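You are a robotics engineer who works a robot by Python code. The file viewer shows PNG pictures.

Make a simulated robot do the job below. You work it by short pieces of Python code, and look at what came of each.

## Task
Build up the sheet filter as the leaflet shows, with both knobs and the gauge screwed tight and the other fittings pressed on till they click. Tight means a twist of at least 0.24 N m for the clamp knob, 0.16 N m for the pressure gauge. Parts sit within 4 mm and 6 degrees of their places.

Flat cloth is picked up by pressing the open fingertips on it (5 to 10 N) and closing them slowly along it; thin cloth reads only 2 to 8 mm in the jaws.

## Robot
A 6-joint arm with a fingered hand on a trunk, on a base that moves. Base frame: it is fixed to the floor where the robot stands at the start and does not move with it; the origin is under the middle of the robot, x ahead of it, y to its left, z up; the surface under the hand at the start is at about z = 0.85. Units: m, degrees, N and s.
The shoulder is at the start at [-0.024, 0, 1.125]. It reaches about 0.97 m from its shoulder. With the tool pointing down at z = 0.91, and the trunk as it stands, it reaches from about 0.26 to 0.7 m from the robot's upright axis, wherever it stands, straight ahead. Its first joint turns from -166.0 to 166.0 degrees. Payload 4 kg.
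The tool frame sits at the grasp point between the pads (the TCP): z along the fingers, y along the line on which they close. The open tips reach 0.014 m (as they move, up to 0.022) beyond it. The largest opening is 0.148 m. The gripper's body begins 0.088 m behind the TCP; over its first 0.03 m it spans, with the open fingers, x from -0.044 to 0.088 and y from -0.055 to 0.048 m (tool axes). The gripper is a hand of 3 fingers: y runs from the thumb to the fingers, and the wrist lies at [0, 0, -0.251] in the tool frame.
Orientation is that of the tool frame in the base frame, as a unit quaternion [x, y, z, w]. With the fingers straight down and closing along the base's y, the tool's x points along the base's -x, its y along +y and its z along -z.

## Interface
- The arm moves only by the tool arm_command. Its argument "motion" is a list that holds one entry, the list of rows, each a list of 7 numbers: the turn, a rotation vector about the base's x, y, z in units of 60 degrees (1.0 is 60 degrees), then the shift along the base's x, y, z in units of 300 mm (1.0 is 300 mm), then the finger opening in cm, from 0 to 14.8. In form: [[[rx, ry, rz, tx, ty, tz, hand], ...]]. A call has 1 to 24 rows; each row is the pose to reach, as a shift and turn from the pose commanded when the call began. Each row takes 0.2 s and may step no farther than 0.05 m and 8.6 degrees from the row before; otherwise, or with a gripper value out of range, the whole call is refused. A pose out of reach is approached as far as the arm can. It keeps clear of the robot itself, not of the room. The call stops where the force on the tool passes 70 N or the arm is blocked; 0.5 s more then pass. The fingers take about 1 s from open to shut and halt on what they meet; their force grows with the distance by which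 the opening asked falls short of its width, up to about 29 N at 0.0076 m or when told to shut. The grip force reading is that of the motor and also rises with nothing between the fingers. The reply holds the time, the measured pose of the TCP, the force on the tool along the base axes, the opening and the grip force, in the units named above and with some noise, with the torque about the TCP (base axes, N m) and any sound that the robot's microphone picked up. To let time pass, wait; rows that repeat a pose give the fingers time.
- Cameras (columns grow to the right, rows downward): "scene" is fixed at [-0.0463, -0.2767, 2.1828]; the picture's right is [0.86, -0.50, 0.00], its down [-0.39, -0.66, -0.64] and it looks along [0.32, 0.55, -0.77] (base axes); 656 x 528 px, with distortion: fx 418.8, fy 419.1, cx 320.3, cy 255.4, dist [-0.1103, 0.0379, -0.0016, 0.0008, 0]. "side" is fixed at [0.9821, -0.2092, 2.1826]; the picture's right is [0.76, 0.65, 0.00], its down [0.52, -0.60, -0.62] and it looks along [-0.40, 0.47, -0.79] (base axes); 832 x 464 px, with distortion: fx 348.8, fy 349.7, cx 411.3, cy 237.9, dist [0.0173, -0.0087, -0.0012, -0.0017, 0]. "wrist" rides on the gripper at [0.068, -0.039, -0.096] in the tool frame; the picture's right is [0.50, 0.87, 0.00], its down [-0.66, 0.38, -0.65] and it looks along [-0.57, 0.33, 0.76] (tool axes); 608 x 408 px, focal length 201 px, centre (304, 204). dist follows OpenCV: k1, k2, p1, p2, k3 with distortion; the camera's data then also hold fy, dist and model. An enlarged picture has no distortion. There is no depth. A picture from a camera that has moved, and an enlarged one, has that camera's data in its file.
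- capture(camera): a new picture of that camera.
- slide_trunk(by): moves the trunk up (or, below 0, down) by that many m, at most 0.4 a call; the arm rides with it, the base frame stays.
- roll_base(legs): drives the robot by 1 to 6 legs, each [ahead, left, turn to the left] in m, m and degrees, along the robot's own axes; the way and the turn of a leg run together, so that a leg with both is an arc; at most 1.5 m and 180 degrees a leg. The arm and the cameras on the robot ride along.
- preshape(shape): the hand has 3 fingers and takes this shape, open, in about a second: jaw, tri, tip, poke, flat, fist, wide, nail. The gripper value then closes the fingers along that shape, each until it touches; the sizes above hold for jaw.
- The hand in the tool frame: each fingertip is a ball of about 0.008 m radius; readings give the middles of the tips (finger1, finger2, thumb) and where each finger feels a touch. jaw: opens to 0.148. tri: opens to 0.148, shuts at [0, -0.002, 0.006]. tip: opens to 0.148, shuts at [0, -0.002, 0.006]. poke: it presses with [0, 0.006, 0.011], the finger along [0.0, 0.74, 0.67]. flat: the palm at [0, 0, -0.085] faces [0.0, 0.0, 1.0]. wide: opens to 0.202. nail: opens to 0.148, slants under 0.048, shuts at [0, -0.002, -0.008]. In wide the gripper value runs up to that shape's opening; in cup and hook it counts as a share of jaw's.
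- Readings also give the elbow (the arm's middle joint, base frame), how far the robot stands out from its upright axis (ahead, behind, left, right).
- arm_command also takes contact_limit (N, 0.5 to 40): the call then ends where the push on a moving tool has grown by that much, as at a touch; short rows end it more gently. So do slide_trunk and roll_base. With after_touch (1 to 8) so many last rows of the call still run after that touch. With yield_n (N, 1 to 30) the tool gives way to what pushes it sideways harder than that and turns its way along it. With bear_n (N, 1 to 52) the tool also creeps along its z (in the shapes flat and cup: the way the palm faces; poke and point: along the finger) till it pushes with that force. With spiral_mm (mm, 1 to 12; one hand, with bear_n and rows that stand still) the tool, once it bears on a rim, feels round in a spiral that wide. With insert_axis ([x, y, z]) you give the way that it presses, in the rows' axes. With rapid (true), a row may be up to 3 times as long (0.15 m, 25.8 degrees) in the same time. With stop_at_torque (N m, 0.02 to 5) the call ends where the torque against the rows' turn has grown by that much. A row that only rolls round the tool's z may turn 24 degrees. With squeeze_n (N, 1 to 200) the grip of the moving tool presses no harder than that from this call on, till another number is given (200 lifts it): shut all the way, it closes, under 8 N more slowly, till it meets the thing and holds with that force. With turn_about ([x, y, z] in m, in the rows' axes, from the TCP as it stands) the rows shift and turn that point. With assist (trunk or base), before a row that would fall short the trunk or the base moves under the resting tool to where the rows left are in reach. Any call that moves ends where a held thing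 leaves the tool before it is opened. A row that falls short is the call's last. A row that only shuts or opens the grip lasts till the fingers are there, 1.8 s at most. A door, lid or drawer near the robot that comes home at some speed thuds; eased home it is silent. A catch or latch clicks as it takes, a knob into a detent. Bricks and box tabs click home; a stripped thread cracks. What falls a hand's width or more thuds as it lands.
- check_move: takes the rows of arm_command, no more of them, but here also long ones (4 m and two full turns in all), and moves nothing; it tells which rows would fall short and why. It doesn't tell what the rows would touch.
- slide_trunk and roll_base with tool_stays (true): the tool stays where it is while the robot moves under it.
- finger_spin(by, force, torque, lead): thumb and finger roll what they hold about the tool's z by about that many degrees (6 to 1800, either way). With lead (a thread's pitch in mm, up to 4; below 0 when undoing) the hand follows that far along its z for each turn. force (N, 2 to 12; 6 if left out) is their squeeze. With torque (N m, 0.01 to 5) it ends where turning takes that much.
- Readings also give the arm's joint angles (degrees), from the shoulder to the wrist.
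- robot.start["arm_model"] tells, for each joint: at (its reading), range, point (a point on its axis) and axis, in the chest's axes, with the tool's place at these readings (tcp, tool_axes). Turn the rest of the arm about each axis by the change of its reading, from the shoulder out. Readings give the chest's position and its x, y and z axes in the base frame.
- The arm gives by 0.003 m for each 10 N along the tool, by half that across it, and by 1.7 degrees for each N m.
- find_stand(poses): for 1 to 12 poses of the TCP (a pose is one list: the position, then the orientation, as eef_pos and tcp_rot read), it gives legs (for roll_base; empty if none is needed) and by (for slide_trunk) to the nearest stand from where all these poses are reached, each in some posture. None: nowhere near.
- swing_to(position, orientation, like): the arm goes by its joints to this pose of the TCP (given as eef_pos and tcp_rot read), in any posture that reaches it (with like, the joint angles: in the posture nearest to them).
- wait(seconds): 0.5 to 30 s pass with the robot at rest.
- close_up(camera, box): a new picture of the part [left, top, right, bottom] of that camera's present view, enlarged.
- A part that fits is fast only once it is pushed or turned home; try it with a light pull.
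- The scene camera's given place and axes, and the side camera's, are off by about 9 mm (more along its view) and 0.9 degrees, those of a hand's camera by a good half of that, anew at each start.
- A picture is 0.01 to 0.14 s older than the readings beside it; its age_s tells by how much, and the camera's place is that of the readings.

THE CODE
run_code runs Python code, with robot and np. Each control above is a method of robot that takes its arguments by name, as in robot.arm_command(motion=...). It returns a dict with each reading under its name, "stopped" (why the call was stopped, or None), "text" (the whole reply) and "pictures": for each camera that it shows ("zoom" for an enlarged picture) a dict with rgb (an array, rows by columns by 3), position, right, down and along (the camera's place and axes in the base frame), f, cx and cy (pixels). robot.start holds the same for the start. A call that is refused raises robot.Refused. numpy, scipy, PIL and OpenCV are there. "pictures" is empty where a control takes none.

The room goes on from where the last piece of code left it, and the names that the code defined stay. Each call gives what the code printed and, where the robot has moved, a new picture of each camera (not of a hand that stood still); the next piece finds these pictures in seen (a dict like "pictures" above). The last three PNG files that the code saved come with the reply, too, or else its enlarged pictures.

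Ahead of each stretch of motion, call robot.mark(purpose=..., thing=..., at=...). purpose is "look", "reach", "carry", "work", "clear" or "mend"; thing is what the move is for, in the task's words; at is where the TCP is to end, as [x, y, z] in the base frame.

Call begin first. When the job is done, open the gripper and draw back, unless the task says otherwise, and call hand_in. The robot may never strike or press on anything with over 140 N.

Request:
begin()

```text
The code runs in /workdir/runs/start0.
t: 0.0
eef_pos: [0.4441, 0.2272, 1.1037]
tcp_rot: [0.0, 1.0, 0.0, 0.0]
wrist_force: [0.6, 0.4, 0.0]
torque: [0.01, -0.03, -0.01]
finger_gap: 0.1478
gripper_force: 0.1
shape: jaw
fingertips: [[0.0705, 0.0411, 0.0052], [-0.0706, 0.0405, 0.0068], [0.0, -0.0824, 0.0057]]
joint angles: [-27.6, 17.3, 0.0, 88.6, -3.8, 67.4, -61.1]
elbow: [0.1504, 0.0685, 1.4523]
trunk travel left (down, up): [-0.275, 0.042]
robot x, y, heading: [0.0035, 0.0004, -0.2]
stands out: [0.527, 0.278, 0.333, 0.26]
chest position: [-0.0545, 0.0006, 1.128]
chest axes: [[0.9912, 0.0, -0.1322], [0.0, 1.0, 0.0], [0.1322, 0.0, 0.9912]]
at 0 s; pictures: scene, wrist, side
```

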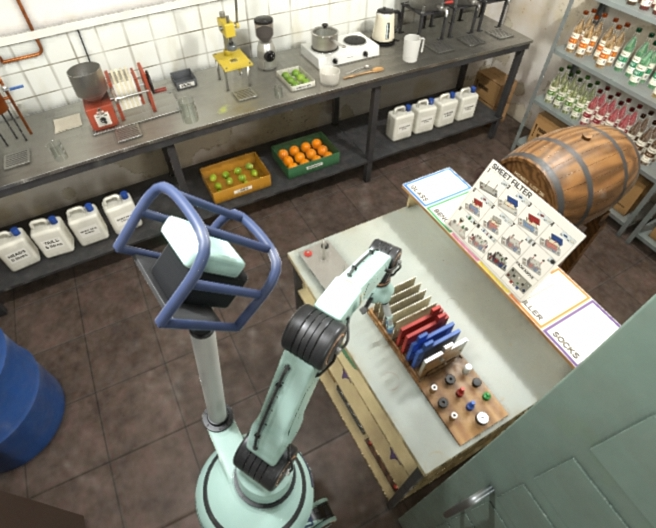

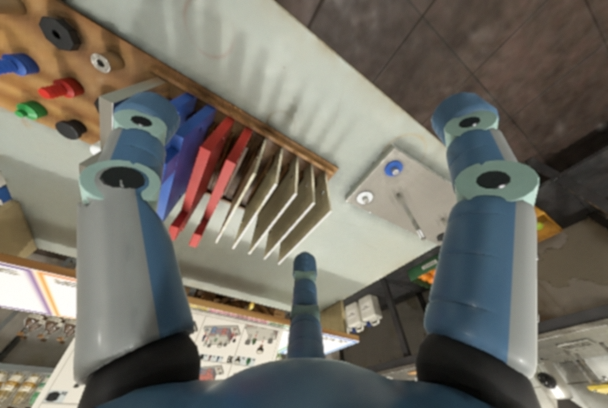

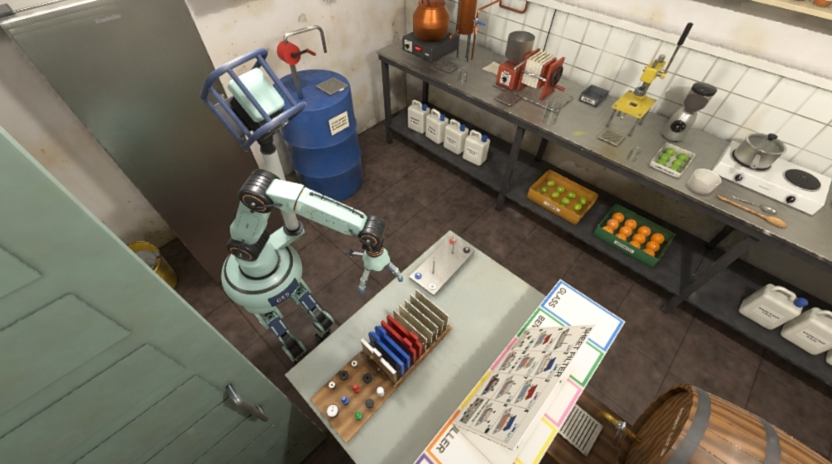

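```python
from PIL import Image
import os
print(robot.start.keys())
print(robot.start['arm_model'])
for k,v in robot.start['pictures'].items():
    print(k,{a:(b if a!='rgb' else b.shape) for a,b in v.items()})
r=robot.close_up(camera='scene',box=[440,150,600,310])
print(r['text'])
z=r['pictures']['zoom']; print({a:(b if a!='rgb' else b.shape) for a,b in z.items()})
Image.fromarray(z['rgb']).save('leaf.png')
```

```text
dict_keys(['stopped', 'text', 't', 'eef_pos', 'tcp_rot', 'wrist_force', 'torque', 'finger_gap', 'gripper_force', 'shape', 'fingertips', 'joint angles', 'elbow', 'trunk travel left (down, up)', 'robot x, y, heading', 'stands out', 'chest position', 'chest axes', 'pictures', 'arm_model'])
{'at': [-27.59, 17.26, 0.0, 88.58, -3.82, 67.43, -61.14], 'range': [[-164.0, 164.0], [-84.0, 118.0], [0.0, 0.0], [2.0, 147.0], [-164.0, 164.0], [-115.0, 115.0], [-172.0, 172.0]], 'point': [[0.03, 0.0, -0.1675], [0.03, 0.0, 0.0], [0.0595, 0.0154, 0.1073], [0.1607, 0.0683, 0.3462], [0.2642, 0.1224, 0.3526], [0.4645, 0.2271, 0.2884], [0.4738, 0.2271, 0.2191]], 'axis': [[0.0, 0.0, -1.0], [-0.4632, 0.8863, 0.0], [0.0, 0.0, 0.0], [-0.4632, 0.8863, 0.0], [0.8526, 0.4456, -0.2731], [-0.4783, 0.8759, -0.0641], [0.1328, 0.0, -0.9911]], 'slides': [False, False, False, False, False, False, False], 'tcp': [0.4978, 0.2271, 0.04], 'tool_axes': [[-0.9911, 0.0001, -0.1328], [0.0001, 1.0, 0.0], [0.1328, 0.0, -0.9911]]}
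scene {'position': array([-0.0463, -0.2767,  2.1828]), 'right': array([ 0.8642, -0.5031,  0.    ]), 'down': array([-0.386 , -0.6631, -0.6414]), 'along': array([ 0.3227,  0.5543, -0.7672]), 'f': 418.8, 'cx': 320.3, 'cy': 255.4, 'fy': 419.1, 'dist': array([-0.1103,  0.0379, -0.0016,  0.0008,  0.    ]), 'model': 'radial', 'age_s': 0.052, 'rgb': (528, 656, 3)}
wrist {'position': array([0.3758, 0.1868, 1.1993]), 'right': array([-5.019e-01,  8.649e-01, -6.000e-04]), 'down': array([0.6541, 0.38  , 0.6541]), 'along': array([ 0.566 ,  0.3279, -0.7564]), 'f': 201.0, 'cx': 304.0, 'cy': 204.0, 'age_s': 0.031, 'rgb': (408, 608, 3)}
side {'position': array([ 0.9821, -0.2092,  2.1826]), 'right': array([0.756 , 0.6546, 0.    ]), 'down': array([ 0.5161, -0.5961, -0.6151]), 'along': array([-0.4026,  0.465 , -0.7885]), 'f': 348.8, 'cx': 411.3, 'cy': 237.9, 'fy': 349.7, 'dist': array([ 0.0173, -0.0087, -0.0012, -0.0017,  0.    ]), 'model': 'radial', 'age_s': 0.055, 'rgb': (464, 832, 3)}
3.14 times; it has an f, cx and cy of its own
{'position': array([-0.0463, -0.2767,  2.1828]), 'right': array([ 0.8642, -0.5031,  0.    ]), 'down': array([-0.386 , -0.6631, -0.6414]), 'along': array([ 0.3227,  0.5543, -0.7672]), 'f': 1316.2, 'cx': -323.2, 'cy': 346.4, 'age_s': 0.052, 'rgb': (527, 656, 3)}
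at 0 s; pictures: leaf.png
```

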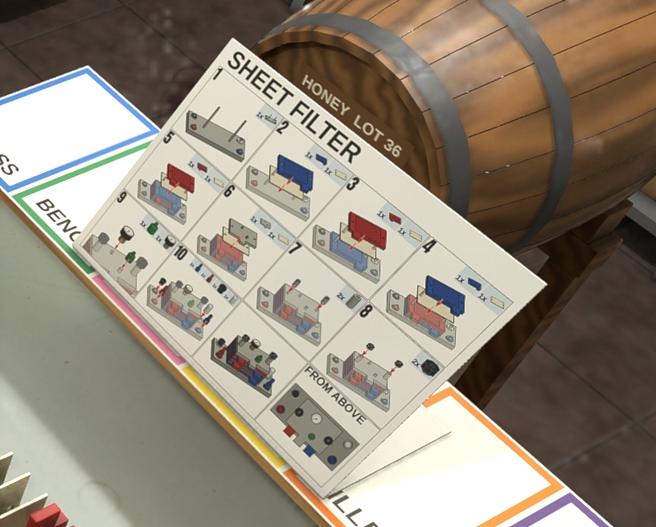

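```python
import cv2
def zoom(cam,box,name=None):
    r=robot.close_up(camera=cam,box=[int(b) for b in box])
    z=r['pictures']['zoom']
    if name: Image.fromarray(z['rgb']).save(name)
    return z
def ray(c,u,v):
    x=(u-c['cx'])/c['f']; y=(v-c['cy'])/c.get('fy',c['f'])
    if 'dist' in c and c['dist'] is not None:
        p=cv2.undistortPoints(np.array([[[u,v]]],float),np.array([[c['f'],0,c['cx']],[0,c.get('fy',c['f']),c['cy']],[0,0,1]]),np.array(c['dist'],float))
        x,y=p[0,0]
    d=np.array(c['along'])+x*np.array(c['right'])+y*np.array(c['down'])
    return np.array(c['position'],float),d/np.linalg.norm(d)
def onz(c,u,v,z):
    o,d=ray(c,u,v); return o+d*(z-o[2])/d[2]
def proj(c,P):
    P=np.atleast_2d(P).astype(float)-np.array(c['position'])
    x=P@np.array(c['right']);y=P@np.array(c['down']);z=P@np.array(c['along'])
    x=x/z;y=y/z
    if 'dist' in c and c['dist'] is not None:
        k1,k2,p1,p2,k3=c['dist']; r2=x*x+y*y; s=1+k1*r2+k2*r2*r2+k3*r2**3
        x,y=x*s+2*p1*x*y+p2*(r2+2*x*x), y*s+p1*(r2+2*y*y)+2*p2*x*y
    return np.stack([c['cx']+c['f']*x,c['cy']+c.get('fy',c['f'])*y],1)
def tri(obs):
    A=np.zeros((3,3));b=np.zeros(3)
    for c,u,v in obs:
        o,d=ray(c,u,v); M=np.eye(3)-np.outer(d,d); A+=M;b+=M@o
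    P=np.linalg.solve(A,b)
    res=[np.linalg.norm(np.cross(P-ray(c,u,v)[0],ray(c,u,v)[1])) for c,u,v in obs]
    return P,res
zl=z
# leaflet corners in zl
cs=np.array([[233,38],[547,285],[326,497],[75,246]],float)
# to normalized
def norm(c,p): return (p-[c['cx'],c['cy']])/c['f']
W,H=2100,1500
Hn=cv2.getPerspectiveTransform(norm(zl,cs).astype(np.float32),np.array([[0,0],[W,0],[W,H],[0,H]],np.float32))
acc=np.zeros((H,W,3));wt=np.zeros((H,W,1))
for u0 in range(440,580,30):
    for v0 in range(150,300,30):
        zz=zoom('scene',[u0,v0,u0+62,v0+50])
        K=np.array([[zz['f'],0,zz['cx']],[0,zz['f'],zz['cy']],[0,0,1]])
        M=Hn@np.linalg.inv(K)
        im=cv2.warpPerspective(zz['rgb'].astype(np.float32),M,(W,H),flags=cv2.INTER_CUBIC)
        m=np.zeros(zz['rgb'].shape[:2],np.float32);m[8:-8,8:-8]=1
        m=cv2.warpPerspective(m,M,(W,H))[...,None]
        acc+=im*m;wt+=m
print(zz['f']/418.8)
L=np.clip(acc/np.maximum(wt,1e-3),0,255).astype(np.uint8)
Image.fromarray(L).save('L.png')
Image.fromarray(L[150:1100,:1100]).save('L1.png')
Image.fromarray(L[150:1100,1000:]).save('L2.png')
```

```text
9.332139446036294
at 0 s; pictures: L1.png, L2.png
```

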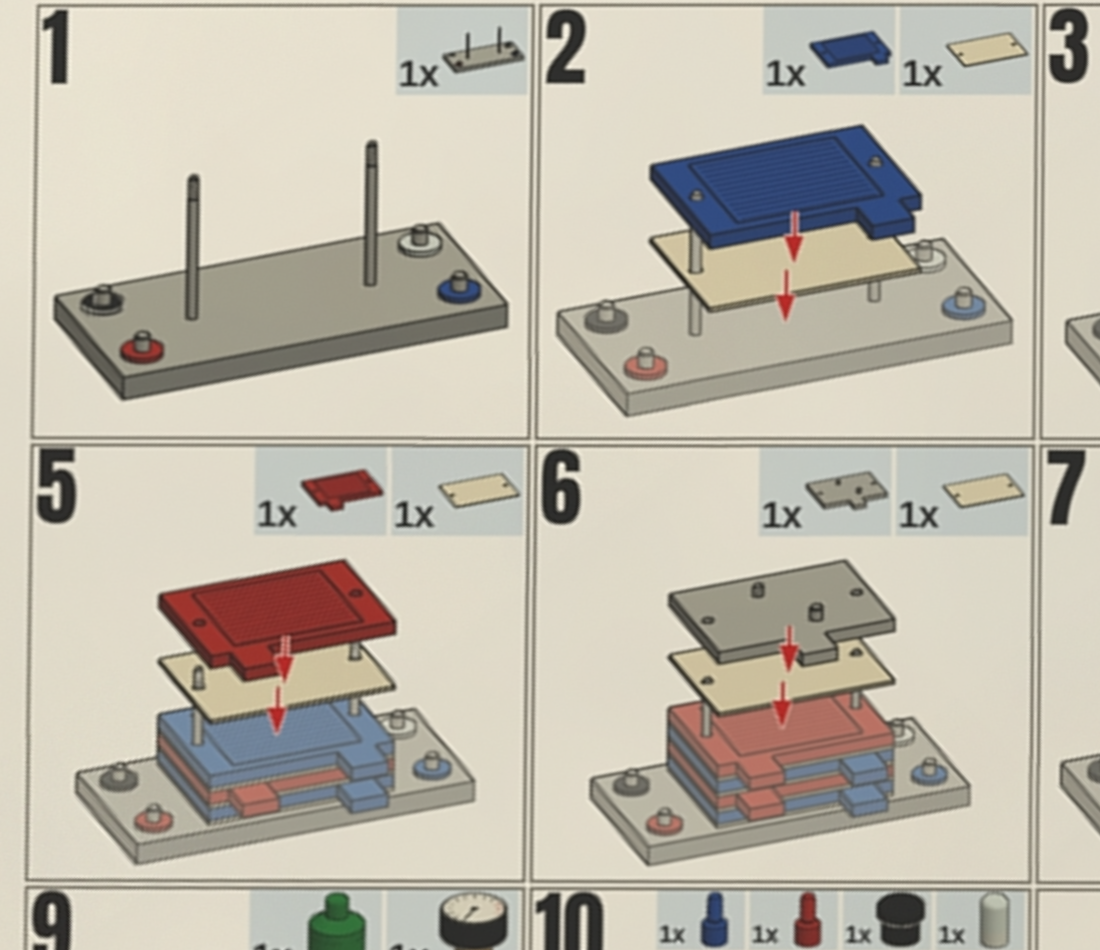

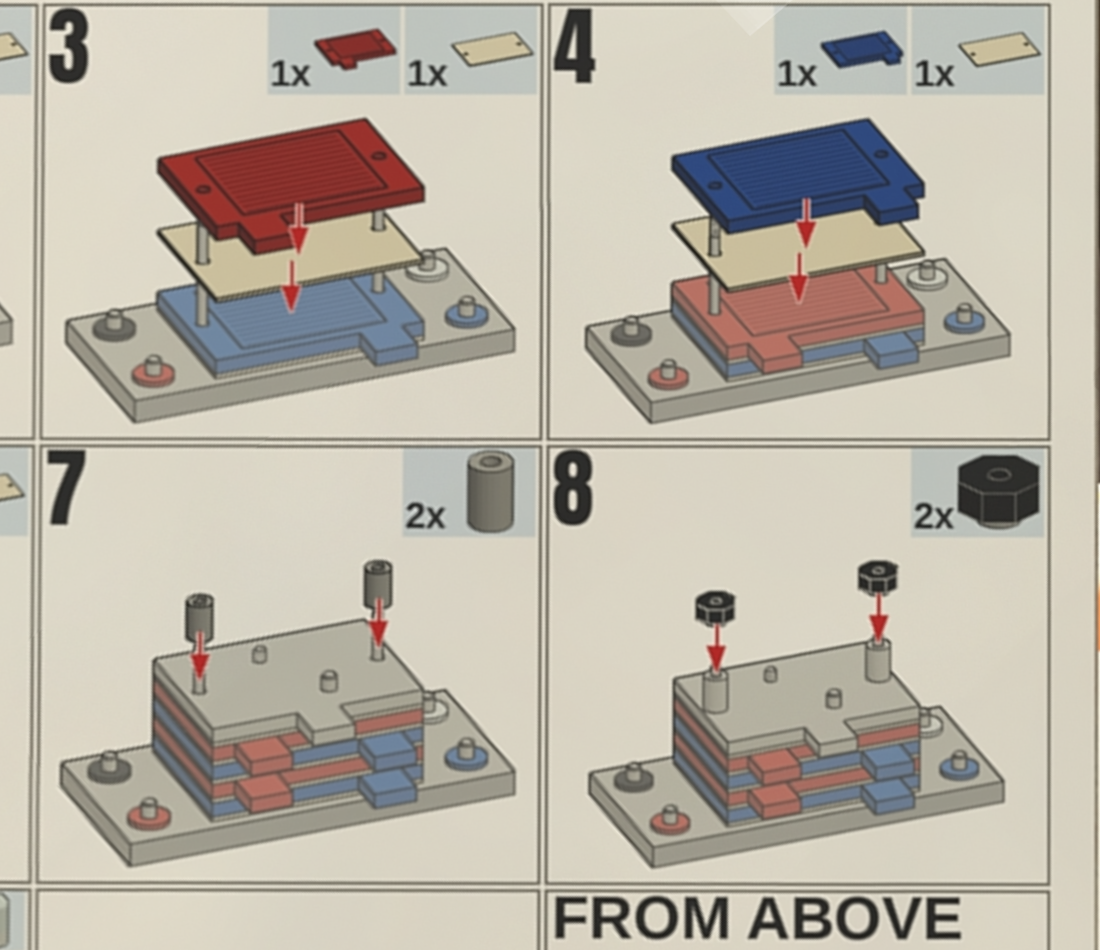

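```python
Image.fromarray(L[1020:,:1100]).resize((1650,720),Image.LANCZOS).save('L3.png')
Image.fromarray(L[1020:,1000:]).resize((1650,720),Image.LANCZOS).save('L4.png')
```

```text
at 0 s; pictures: L3.png, L4.png
```

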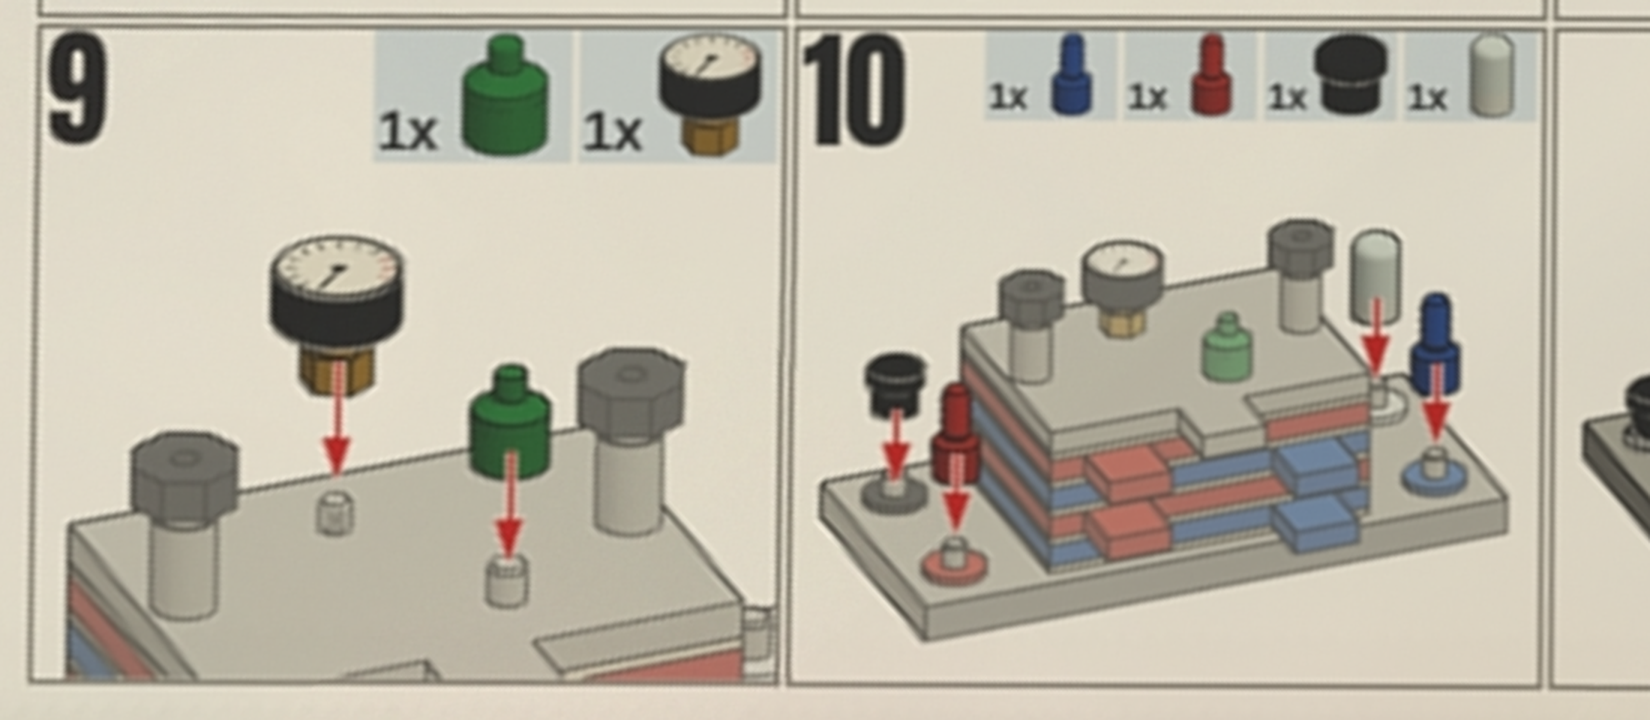

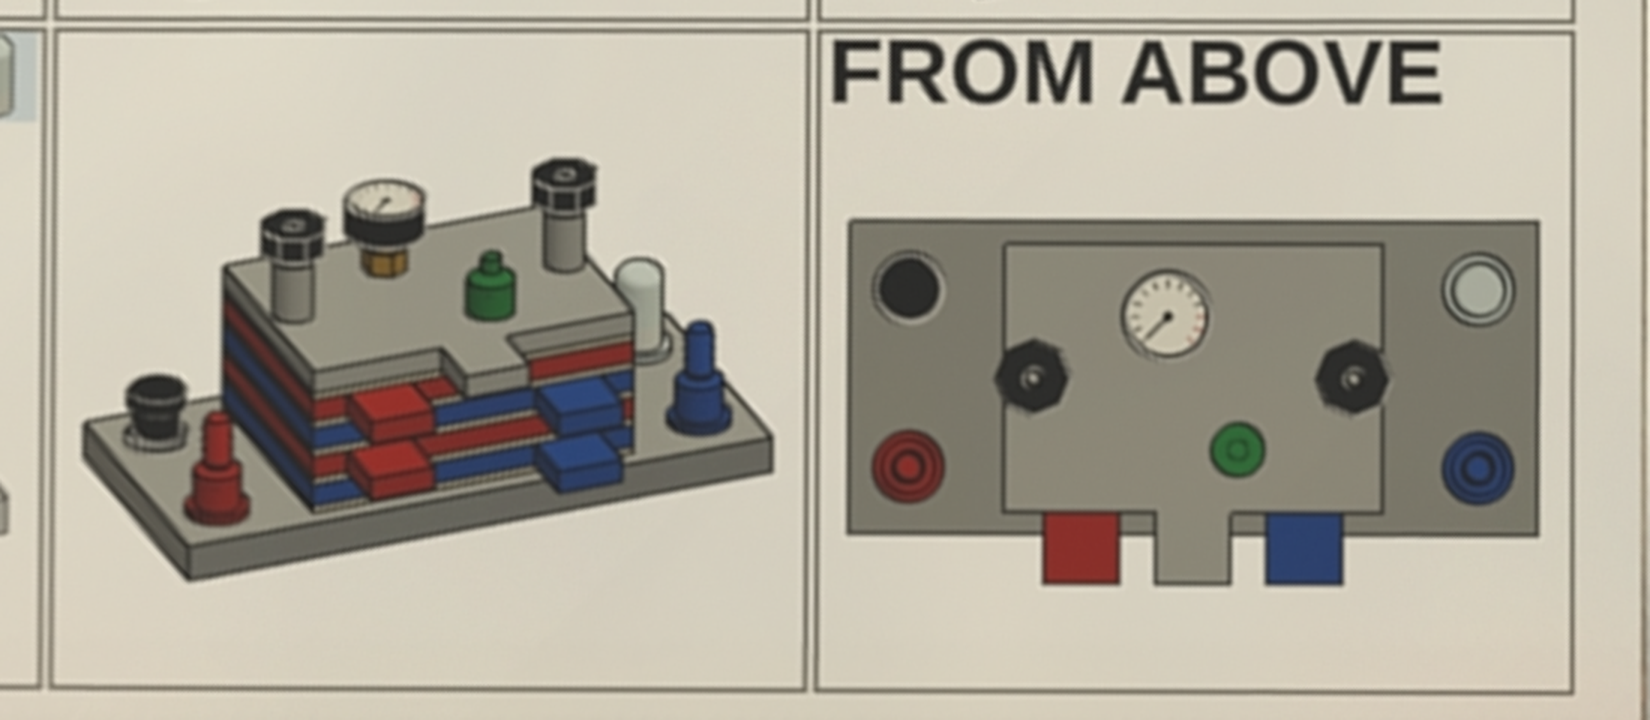

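```python
zs_base=zoom('side',[385,222,505,302],'a.png')
zs_rack=zoom('side',[345,285,465,390],'b.png')
zs_tray=zoom('side',[300,350,410,445],'c.png')
```

```text
at 0 s; pictures: a.png, b.png, c.png
```

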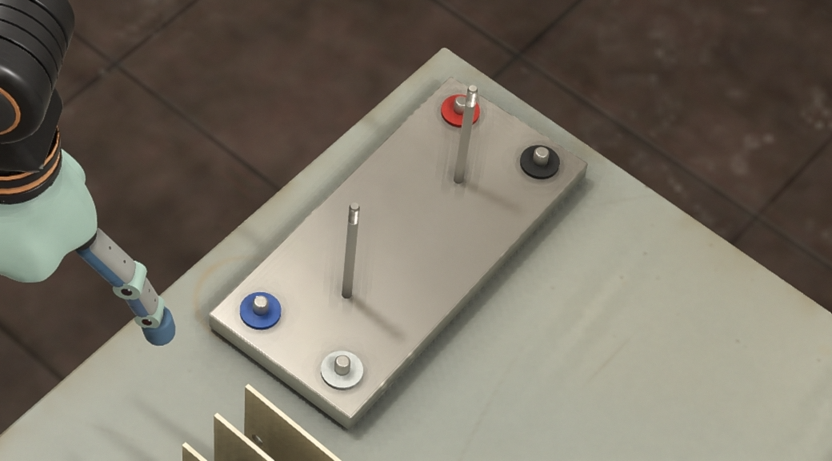

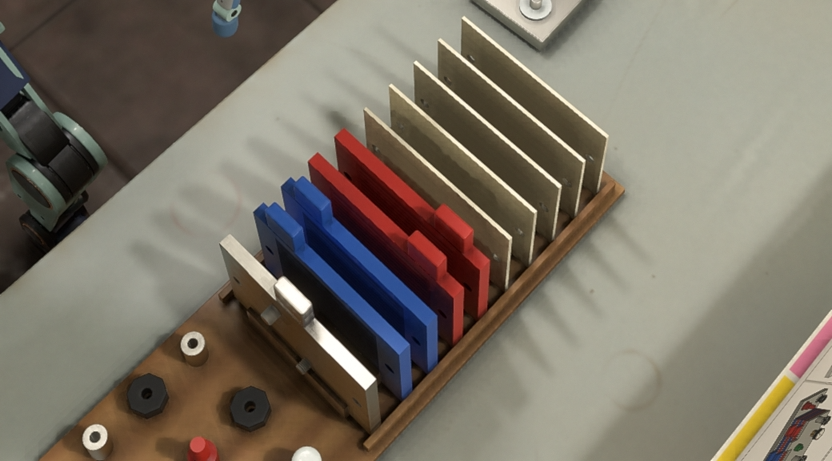

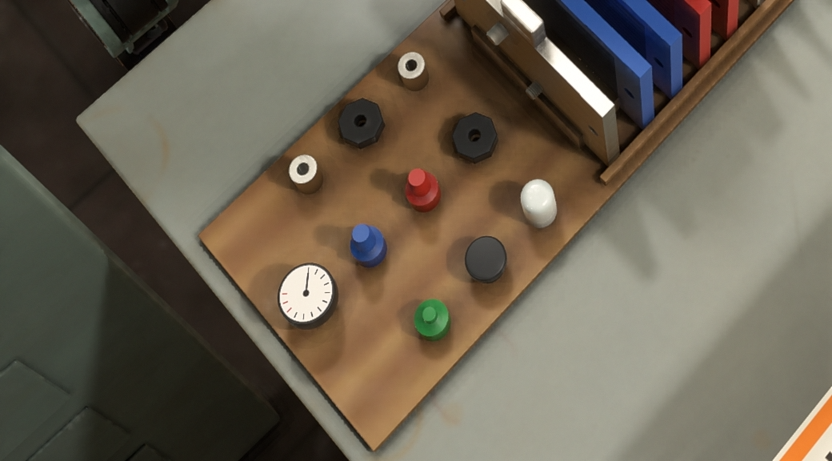

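```python
zc_base=zoom('scene',[280,220,380,300],'a.png')
zc_rack=zoom('scene',[360,265,490,385],'b.png')
zc_tray=zoom('scene',[410,350,520,450],'c.png')
```

```text
at 0 s; pictures: a.png, b.png, c.png
```

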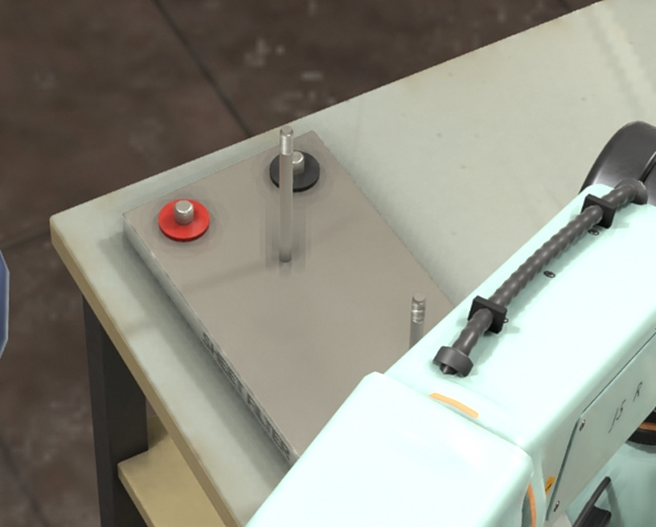

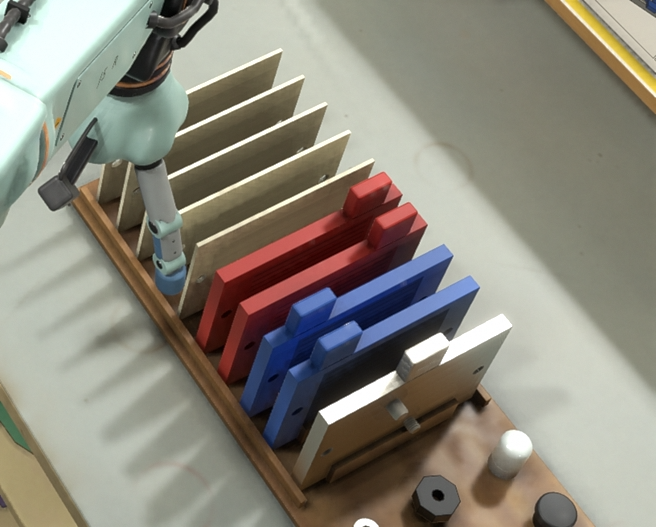

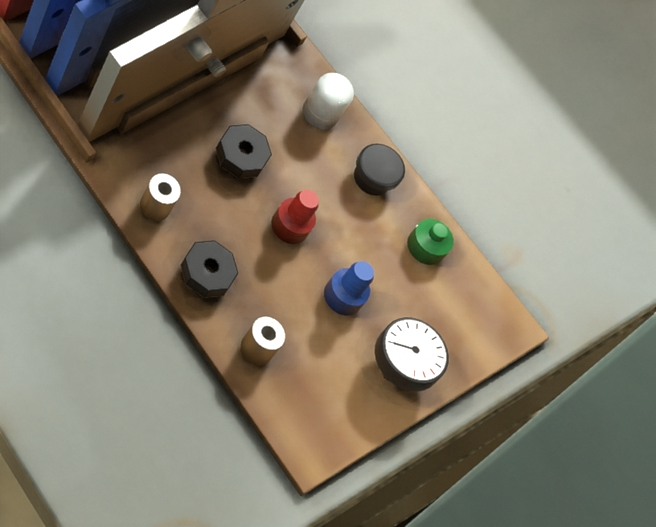

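```python
zw_base=zoom('wrist',[330,130,480,260],'a.png')
zw_rack=zoom('wrist',[150,80,350,280],'b.png')
zw_tray=zoom('wrist',[0,0,170,160],'c.png')
pairs={
'rodL_top':[(zs_base,472,89),(zc_base,286,131)],
'rodL_bot':[(zs_base,459,180),(zc_base,285,259)],
'rodR_top':[(zs_base,354,207),(zc_base,418,299)],
'red_stud':[(zs_base,460,100),(zc_base,184,206)],
'blk_stud':[(zs_base,541,152),(zc_base,297,157)],
'tablecorner':[(zs_base,444,48),(zc_base,51,217)],
'gauge':[(zs_tray,306,293),(zc_tray,416,349)],
'green':[(zs_tray,429,314),(zc_tray,439,231)],
'black':[(zs_tray,485,257),(zc_tray,380,165)],
'knobA':[(zs_tray,360,121),(zc_tray,211,264)],
'knobB':[(zs_tray,474,135),(zc_tray,246,147)],
'slvA':[(zs_tray,411,65),(zc_tray,165,188)],
'slvB':[(zs_tray,303,168),(zc_tray,268,333)],
'red':[(zs_tray,416,177),(zc_tray,307,199)],
'blue':[(zs_tray,361,233),(zc_tray,361,271)],
'traycorner':[(zs_tray,373,449),(zc_tray,548,338)],
'traycorner2':[(zs_tray,200,236),(zc_tray,303,493)],
'sh1far':[(zs_rack,607,137),(zc_rack,282,49)],
'sh5far':[(zs_rack,511,238),(zc_rack,373,159)],
'sh5near':[(zs_rack,365,109),(zc_rack,197,244)],
}
for k,o in pairs.items():
    P,res=tri(o); print(k,P.round(4),np.round(res,4))
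```

```text
rodL_top [0.5075 0.6386 0.9817] [0.0112 0.0112]
rodL_bot [0.5084 0.6396 0.8618] [0.0111 0.0111]
rodR_top [0.5079 0.4941 0.9811] [0.0105 0.0105]
red_stud [0.4673 0.6934 0.8812] [0.0118 0.0118]
blk_stud [0.5486 0.693  0.8817] [0.0116 0.0116]
tablecorner [0.4059 0.7595 0.8389] [0.0123 0.0123]
gauge [ 0.6041 -0.1733  0.8906] [0.007 0.007]
green [ 0.676  -0.1255  0.8807] [0.0074 0.0074]
black [ 0.6778 -0.0729  0.8747] [0.0077 0.0077]
knobA [ 0.5386 -0.0666  0.8701] [0.008 0.008]
knobB [ 0.6108 -0.0181  0.8714] [0.0079 0.0079]
slvA [ 0.5409 -0.0147  0.8814] [0.0078 0.0078]
slvB [ 0.5358 -0.1186  0.8808] [0.007 0.007]
red [ 0.6078 -0.0699  0.8983] [0.0078 0.0078]
blue [ 0.6057 -0.1216  0.897 ] [0.0075 0.0075]
traycorner [ 0.7014 -0.2074  0.8524] [0.0069 0.0069]
traycorner2 [ 0.5036 -0.1979  0.8471] [0.0068 0.0068]
sh1far [0.711  0.3249 0.9739] [0.0097 0.0097]
sh5far [0.7057 0.2019 0.9729] [0.0088 0.0088]
sh5near [0.5365 0.2101 0.9705] [0.0095 0.0095]
at 0 s; pictures: a.png, b.png, c.png
```

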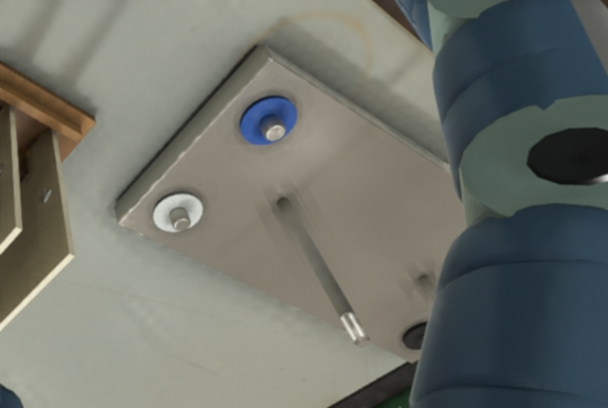

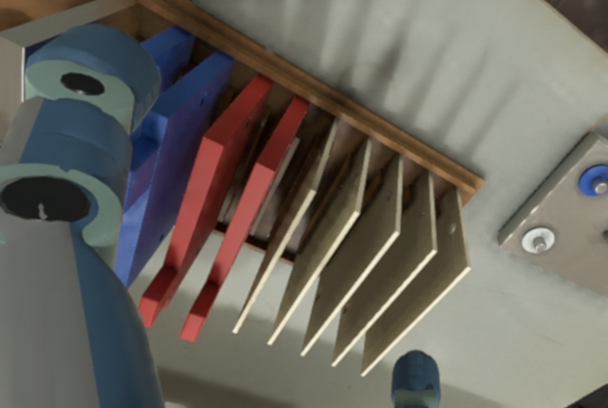

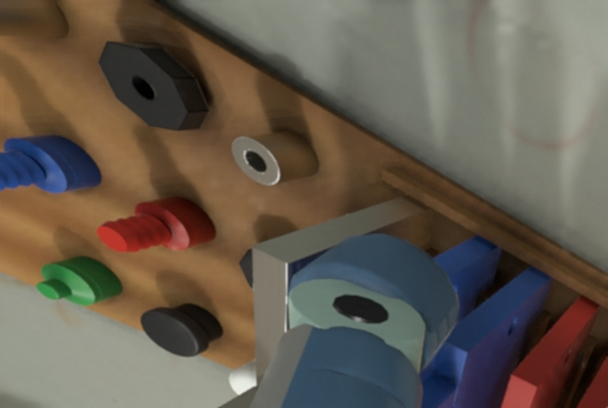

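```python
zs_hand=zoom('side',[335,215,425,305],'a.png')
zc_hand=zoom('scene',[345,250,425,345],'b.png')
for i in range(4):
    r=robot.capture(camera='wrist'); c=r['pictures']['wrist']; print(r.keys(),c['position'],c['along'])
print(r['text'])
Image.fromarray(c['rgb']).resize((1216,816),Image.LANCZOS).save('c.png')
```

```text
dict_keys(['stopped', 'text', 'taken', 'pictures']) [0.3758 0.1868 1.1993] [ 0.566   0.3279 -0.7564]
dict_keys(['stopped', 'text', 'taken', 'pictures']) [0.3758 0.1868 1.1993] [ 0.566   0.3279 -0.7564]
dict_keys(['stopped', 'text', 'taken', 'pictures']) [0.3758 0.1868 1.1993] [ 0.566   0.3279 -0.7564]
dict_keys(['stopped', 'text', 'taken', 'pictures']) [0.3758 0.1868 1.1993] [ 0.566   0.3279 -0.7564]
taken
at 0 s; pictures: a.png, b.png, c.png
```

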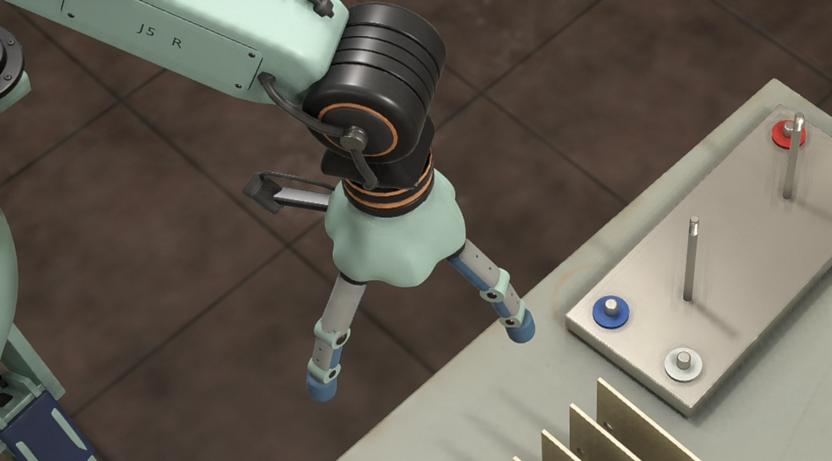

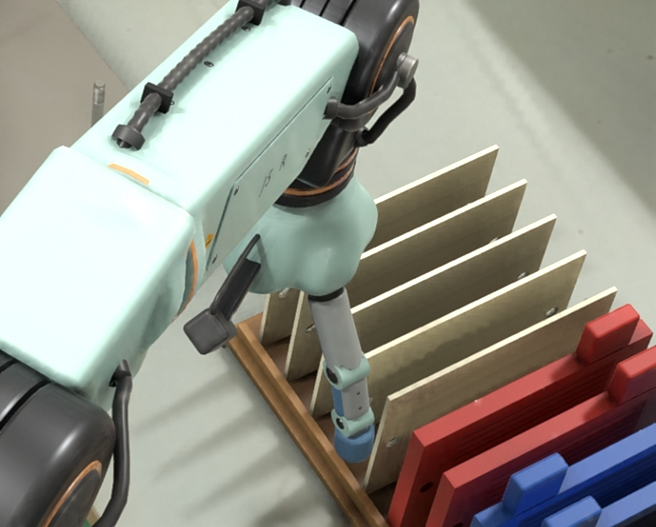

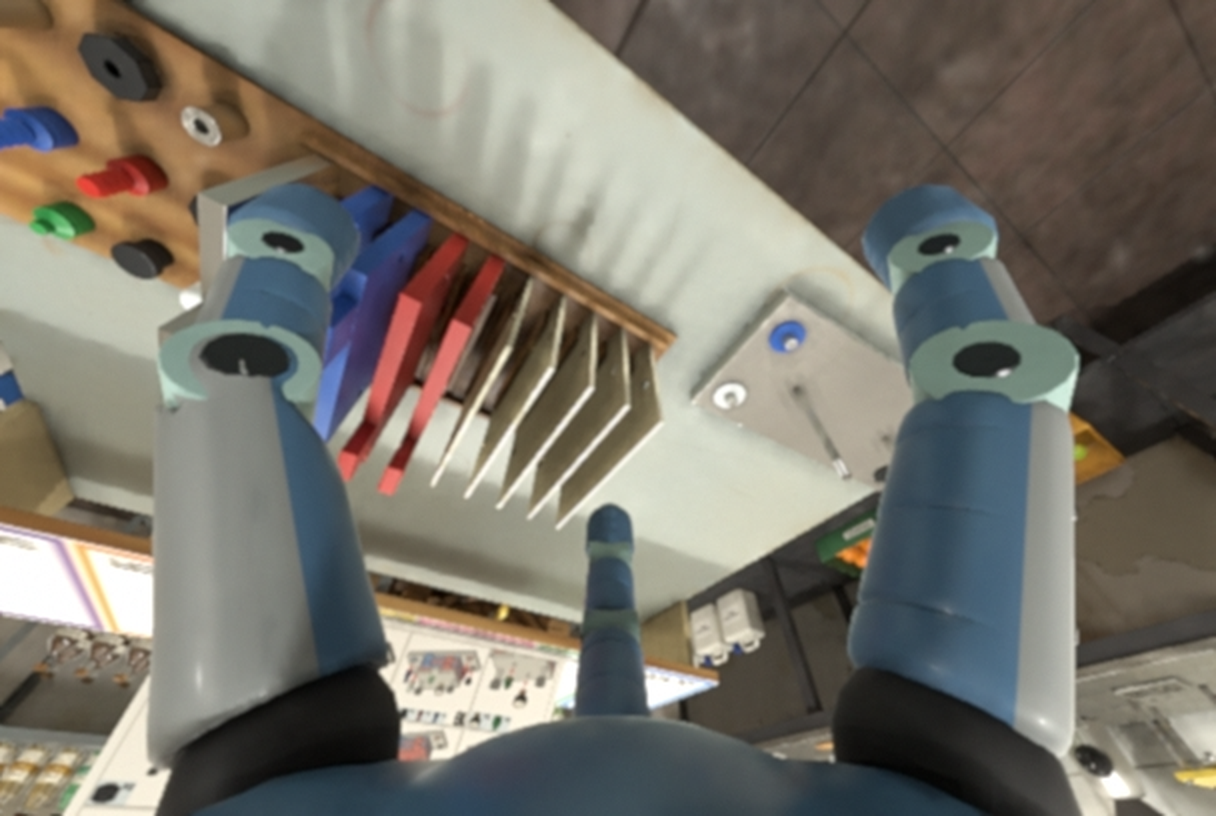

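```python
from scipy.spatial.transform import Rotation as Rot
from scipy.optimize import least_squares
from scipy.sparse import lil_matrix
np.set_printoptions(suppress=True,precision=4,linewidth=160)
st=robot.start
for z_ in (zs_base,zs_rack,zs_tray,zs_hand): z_['cam']='side'
for z_ in (zc_base,zc_rack,zc_tray,zc_hand,zl): z_['cam']='scene'
for z_ in (zw_base,zw_rack,zw_tray): z_['cam']='wrist'
_zoom=zoom
def zoom(cam,box,name=None):
    z=_zoom(cam,box,name); z['cam']=cam; return z
CORR={'side':np.zeros(6),'scene':np.zeros(6),'wrist':np.zeros(6)}
def fix(c,corr=None,cam=None):
    x=(corr or CORR)[cam or c['cam']]
    R=np.stack([c['right'],c['down'],c['along']],1)
    u,_,vt=np.linalg.svd(R);R=u@vt
    R2=R@Rot.from_rotvec(x[3:]).as_matrix()
    d=dict(c); d['position']=np.array(c['position'])+R@x[:3]; d['right'],d['down'],d['along']=R2.T
    return d
OBS=[]  # (name,cam,u,v,sigma px)
def add(c,sig=1.5,**pts):
    for k,(u,v) in pts.items(): OBS.append((k,c,u,v,sig))
for k,o in pairs.items():
    k2={'sh1far':'s1f','sh5far':'s5f','sh5near':'s5n'}.get(k,k)
    for c,u,v in o: OBS.append((k2,c,u,v,1.5))
add(zw_base,blue_stud=(275,131),white_stud=(181,223),rodR_bot=(283,203),rodR_top=(361,340),s1n=(73,256))
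add(zs_base,blue_stud=(261,300),white_stud=(342,360),rodR_bot=(347,295),s1n=(247,385))
add(zw_rack,s1f=(363,376),s2f=(333,366),s3f=(303,355),s4f=(270,344),s5f=(235,333),s1n=(469,268),s2n=(435,252),s3n=(398,233),s4n=(359,213),s5n=(313,191))
add(zs_rack,s2f=(584,160),s3f=(560,184),s4f=(535,211),s1n=(463,17),s2n=(439,40),s3n=(416,62),s4n=(390,85))
add(zc_hand,s1f=(498,146),s2f=(526,180),s3f=(555,215),s4f=(584,251),s5f=(616,288),s5n=(388,396),rodR_top=(99,85))
add(zw_tray,slvA=(256,161),knobA=(143,87),red=(113,237),green=(52,290),black=(171,333))
add(zs_hand,3,thumb0=(321,388),f20=(521,329))
add(zc_hand,3,thumb0=(354,447))
def tool2w(r,p): return np.array(r['eef_pos'])+Rot.from_quat(r['tcp_rot']).apply(p)
KNOWN={'thumb0':(tool2w(st,[0,-0.082,0.006]),0.002),'f20':(tool2w(st,[-0.071,0.041,0.006]),0.002)}
PT={}
CONS=[]  # functions of dict of points giving weighted residuals
CONS.append(lambda P:[(P['rodL_top'][2]-P['rodR_top'][2])/3e-4,(P['rodL_bot'][2]-P['rodR_bot'][2])/5e-4,*((P['rodL_top']-P['rodL_bot'])[:2]/5e-4),*((P['rodR_top']-P['rodR_bot'])[:2]/5e-4)])
CONS.append(lambda P:[(P[k][2]-P['red_stud'][2])/3e-4 for k in('blk_stud','blue_stud','white_stud')])
CONS.append(lambda P:[(P[f's{i}{e}'][2]-P['s3f'][2])/7e-4 for i in range(1,6) for e in 'nf'])
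CONS.append(lambda P:[(P['knobA'][2]-P['knobB'][2])/3e-4,(P['slvA'][2]-P['slvB'][2])/3e-4,(P['red'][2]-P['blue'][2])/3e-4])
def BA(verbose=True):
    names=sorted({o[0] for o in OBS})
    for n in names:
        if n not in PT:
            oo=[(fix(c),u,v) for k,c,u,v,s in OBS if k==n]
            PT[n]=KNOWN[n][0] if n in KNOWN else tri(oo)[0]
    cams=['side','scene','wrist']
    x0=np.concatenate([CORR[c] for c in cams]+[PT[n] for n in names])
    groups={}
    for i,o in enumerate(OBS): groups.setdefault(id(o[1]),[]).append(i)
    def f(x,raw=False):
        corr={c:x[6*i:6*i+6] for i,c in enumerate(cams)}
        P={n:x[18+3*i:21+3*i] for i,n in enumerate(names)}
        e=np.zeros((len(OBS),2))
        for g in groups.values():
            c=fix(OBS[g[0]][1],corr)
            e[g]=proj(c,np.array([P[OBS[i][0]] for i in g]))-np.array([OBS[i][2:4] for i in g])
        if raw: return e
        out=[(e/np.array([[o[4]] for o in OBS])).ravel()]
        for c in cams:
            s=0.55 if c=='wrist' else 1
            out.append(corr[c]/(s*np.array([.005,.005,.008,.0095,.0095,.0095])))
        for n,(p,s) in KNOWN.items():
            if n in P: out.append((P[n]-p)/s)
        for cf in CONS: out.append(np.array(cf(P)))
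        return np.concatenate(out)
    sol=least_squares(f,x0,x_scale=1e-3,loss='soft_l1',f_scale=2)
    x=sol.x; cov=np.linalg.pinv(sol.jac.T@sol.jac); sd=np.sqrt(np.diag(cov))
    for i,c in enumerate(cams):
        CORR[c]=x[6*i:6*i+6]
        if verbose: print(c,(CORR[c][:3]*1e3).round(1),np.degrees(CORR[c][3:]).round(2),'sd',(sd[6*i:6*i+3]*1e3).round(1),np.degrees(sd[6*i+3:6*i+6]).round(2))
    e=f(x,True)
    for i,n in enumerate(names):
        PT[n]=x[18+3*i:21+3*i]
        if verbose: print(n.ljust(12),PT[n],'sd',(sd[18+3*i:21+3*i]*1e3).round(1),'res',[round(float(np.linalg.norm(e[j])),1) for j,o in enumerate(OBS) if o[0]==n])
BA()
```

```text
side [ 2.  -2.5 -3.7] [ 0.3  -0.11  0.16] sd [4.3 3.8 5.8] [0.17 0.2  0.24]
scene [3.7 0.8 4.8] [-0.4   0.12 -0.04] sd [4.3 4.1 5.9] [0.17 0.2  0.21]
wrist [0.7 3.  2.8] [-0.09 -0.11  0.11] sd [1.9 2.2 2.4] [0.22 0.21 0.2 ]
black        [ 0.6727 -0.0768  0.8811] sd [2.5 2.4 3.7] res [0.3, 0.3, 0.1]
blk_stud     [0.5457 0.6855 0.8865] sd [2.9 4.1 4. ] res [0.5, 0.4]
blue         [ 0.6007 -0.1252  0.9053] sd [2.5 2.4 3.5] res [0.8, 0.7]
blue_stud    [0.4648 0.4307 0.8864] sd [2.3 2.9 4. ] res [1.4, 1.5]
f20          [0.5151 0.2686 1.0979] sd [1.8 1.7 1.9] res [0.8]
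gauge        [ 0.5991 -0.1766  0.8982] sd [2.6 2.6 4. ] res [0.2, 0.1]
green        [ 0.6712 -0.1287  0.886 ] sd [2.6 2.5 3.7] res [1.1, 0.4, 0.5]
knobA        [ 0.5339 -0.0706  0.8785] sd [2.3 2.3 3.6] res [0.6, 0.6, 0.3]
knobB        [ 0.606  -0.0223  0.8785] sd [2.4 2.3 3.6] res [0.0, 0.0]
red          [ 0.603  -0.0738  0.9053] sd [2.3 2.3 3.5] res [0.3, 0.6, 0.3]
red_stud     [0.4649 0.6859 0.8864] sd [2.8 4.  4. ] res [0.7, 0.6]
rodL_bot     [0.5051 0.6309 0.8697] sd [2.6 3.6 4. ] res [0.9, 1.0]
rodL_top     [0.5051 0.631  0.9869] sd [2.6 3.6 3.4] res [0.2, 0.4]
rodR_bot     [0.5054 0.4876 0.8698] sd [2.3 2.9 4. ] res [1.9, 1.0]
rodR_top     [0.5053 0.4875 0.9869] sd [2.2 2.9 3.4] res [0.5, 0.5, 0.3, 0.5]
s1f          [0.7069 0.3201 0.9775] sd [2.4 2.5 3.2] res [0.8, 0.2, 1.0, 0.2]
s1n          [0.5382 0.3284 0.9774] sd [2.  2.2 3.1] res [0.6, 0.1, 0.8, 0.2]
s2f          [0.7053 0.2895 0.9776] sd [2.4 2.4 3.2] res [0.3, 0.6, 0.2]
s2n          [0.5373 0.2972 0.9775] sd [2.1 2.3 3.2] res [0.6, 0.7]
s3f          [0.7035 0.259  0.9775] sd [2.4 2.3 3.1] res [0.3, 1.2, 0.9]
s3n          [0.5359 0.2668 0.9774] sd [2.1 2.2 3.1] res [0.5, 0.5]
s4f          [0.7019 0.2279 0.9775] sd [2.3 2.3 3.1] res [0.0, 0.2, 0.1]
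s4n          [0.5337 0.236  0.9774] sd [2.1 2.1 3.1] res [0.6, 0.8]
s5f          [0.7014 0.197  0.9775] sd [2.3 2.2 3.1] res [0.2, 0.5, 0.4, 0.6]
s5n          [0.5325 0.2049 0.9776] sd [2.  2.  3.1] res [1.0, 0.6, 1.6, 1.6]
slvA         [ 0.5363 -0.0188  0.8891] sd [2.2 2.1 3.5] res [0.2, 0.4, 0.2]
slvB         [ 0.5312 -0.1223  0.8891] sd [2.4 2.4 3.5] res [0.6, 0.5]
tablecorner  [0.4037 0.7503 0.8463] sd [3.  4.7 5. ] res [0.1, 0.1]
thumb0       [0.4422 0.1435 1.0969] sd [1.7 1.7 1.9] res [1.1, 3.0]
traycorner   [ 0.696  -0.2107  0.8591] sd [2.9 2.8 4.3] res [0.2, 0.2]
traycorner2  [ 0.4989 -0.2012  0.8568] sd [2.6 2.6 4.3] res [0.7, 0.6]
white_stud   [0.5447 0.4303 0.8864] sd [2.3 2.9 4. ] res [0.9, 0.9]
at 0 s; pictures: none, as the robot has not moved
```

```python
zs_pl=zoom('side',[345,315,435,385],'a.png')
zc_pl=zoom('scene',[385,295,480,380],'b.png')
zs_sh=zoom('side',[392,285,462,345],'c.png')
```

```text
at 0 s; pictures: a.png, b.png, c.png
```

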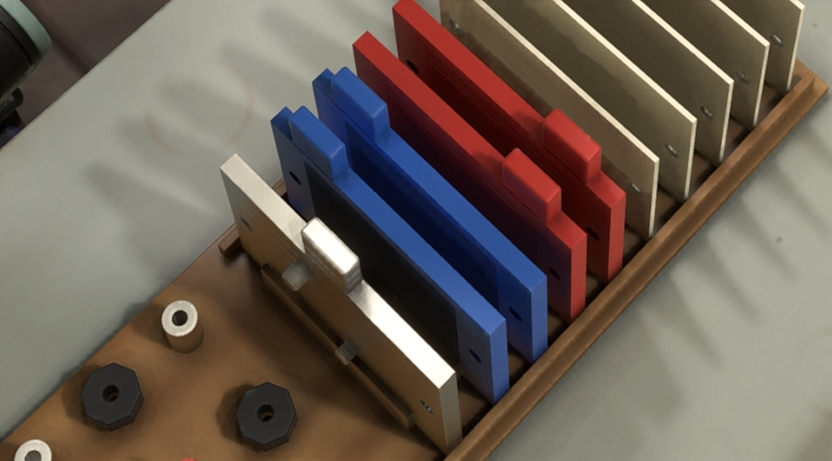

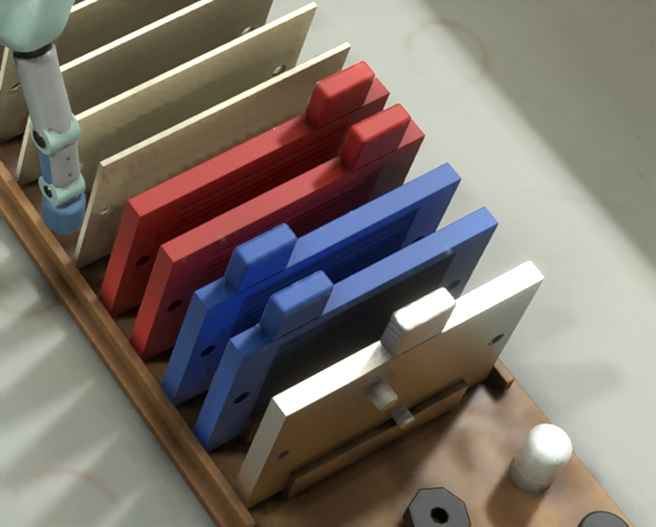

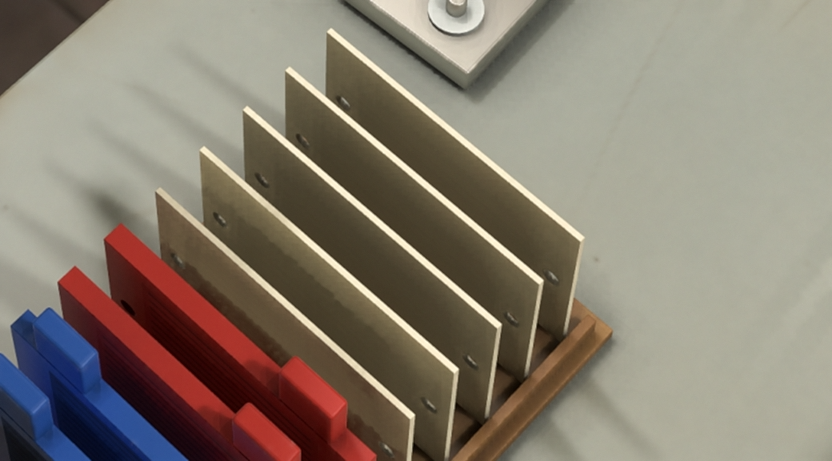

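```python
add(zs_pl,r1n_m=(393,8),r1f_m=(612,202),r2n_m=(353,42),r2n_p=(366,31),r2f_m=(573,243),b1n_m=(313,80),b1n_p=(326,68),b1f_m=(533,287),b1f_p=(547,275),b2n_m=(271,119),b2n_p=(284,107),b2f_m=(492,332),b2f_p=(506,319),en_m=(221,167),en_p=(236,154),ef_m=(442,384),ef_p=(456,371),r1t=(573,132),r2t=(532,172),b1t=(360,90),b2t=(318,130),et=(331,243),e_hn=(245,222),e_hf=(426,406))
add(zc_pl,r1n_m=(138,214),r1f_m=(389,92),r2n_p=(160,245),r2n_m=(171,260),r2f_m=(424,135),b1n_p=(194,291),b1n_m=(204,305),b1f_p=(449,163),b1f_m=(460,178),b2n_p=(229,339),b2n_m=(241,354),b2f_p=(485,207),b2f_m=(497,223),en_p=(272,399),en_m=(285,416),ef_p=(531,261),ef_m=(543,277),r1t=(345,80),r2t=(380,122),b1t=(265,243),b2t=(302,290),et=(424,308),e_hn=(284,454),e_hf=(496,339))
BA(False)
for k in sorted(PT):
    if k[:2] in('r1','r2','b1','b2','en','ef','et','e_'): print(k,PT[k])
for nm,uv in dict(bb=(210,316),bw=(350,418),bk=(586,162),br=(453,78)).items(): print(nm,onz(fix(zs_base),*uv,0.870))
def mat(x,y,z): return Rot.from_matrix(np.stack([x,y,z],1))
R_down=Rot.from_quat([0,1,0,0]); R_h=mat([0,-1,0],[0,0,-1],[1,0,0])
def pose(p,R): return [float(a) for a in list(p)+list(R.as_quat())]
sets={'plates':[pose([0.62,0.32,0.96],R_down),pose([0.61,0.04,0.99],R_down),pose([0.61,0.04,1.15],R_down),pose([0.62,0.32,1.12],R_down),pose([0.455,0.56,0.89],R_h),pose([0.425,0.51,0.88],R_h),pose([0.425,0.61,0.9],R_h),pose([0.425,0.61,1.03],R_h),pose([0.39,0.56,0.88],R_h)],
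'small':[pose([0.6,-0.177,0.88],R_down),pose([0.671,-0.129,0.87],R_down),pose([0.546,0.686,0.89],R_down),pose([0.546,0.686,1.03],R_down),pose([0.465,0.43,0.89],R_down)]}
for k,v in sets.items(): print(k,robot.find_stand(poses=v)['text'])
print(robot.find_stand(poses=sets['plates'][:7]+sets['small'])['text'])
```

```text
b1f_m [0.696  0.0997 0.979 ]
b1f_p [0.6973 0.1096 0.9786]
b1n_m [0.5272 0.1082 0.9783]
b1n_p [0.5278 0.1177 0.9783]
b1t [0.5624 0.1114 1.0095]
b2f_m [0.695  0.0686 0.978 ]
b2f_p [0.696  0.0788 0.978 ]
b2n_m [0.526  0.0764 0.9791]
b2n_p [0.5262 0.0863 0.9785]
b2t [0.5613 0.0803 1.0101]
e_hf [0.6804 0.0306 0.9204]
e_hn [0.5364 0.037  0.9221]
ef_m [0.6933 0.0319 0.9789]
ef_p [0.6944 0.0418 0.9789]
en_m [0.5244 0.039  0.9777]
en_p [0.525  0.0498 0.9769]
et [0.6091 0.0411 1.0097]
r1f_m [0.6984 0.1612 0.98  ]
r1n_m [0.5307 0.1694 0.9771]
r1t [0.6648 0.1685 1.0087]
r2f_m [0.6969 0.1305 0.9796]
r2n_m [0.5285 0.1385 0.9784]
r2n_p [0.5292 0.1486 0.9778]
r2t [0.663  0.1376 1.0098]
bb [0.4382 0.4044 0.87  ]
bw [0.5745 0.405  0.87  ]
bk [0.5737 0.7133 0.87  ]
br [0.4396 0.7134 0.87  ]
plates legs: [[0.075, 0.15, 0.0]]
by: 0.0
small legs: None
by: None
legs: None
by: None
at 0 s; pictures: scene, wrist, side
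```

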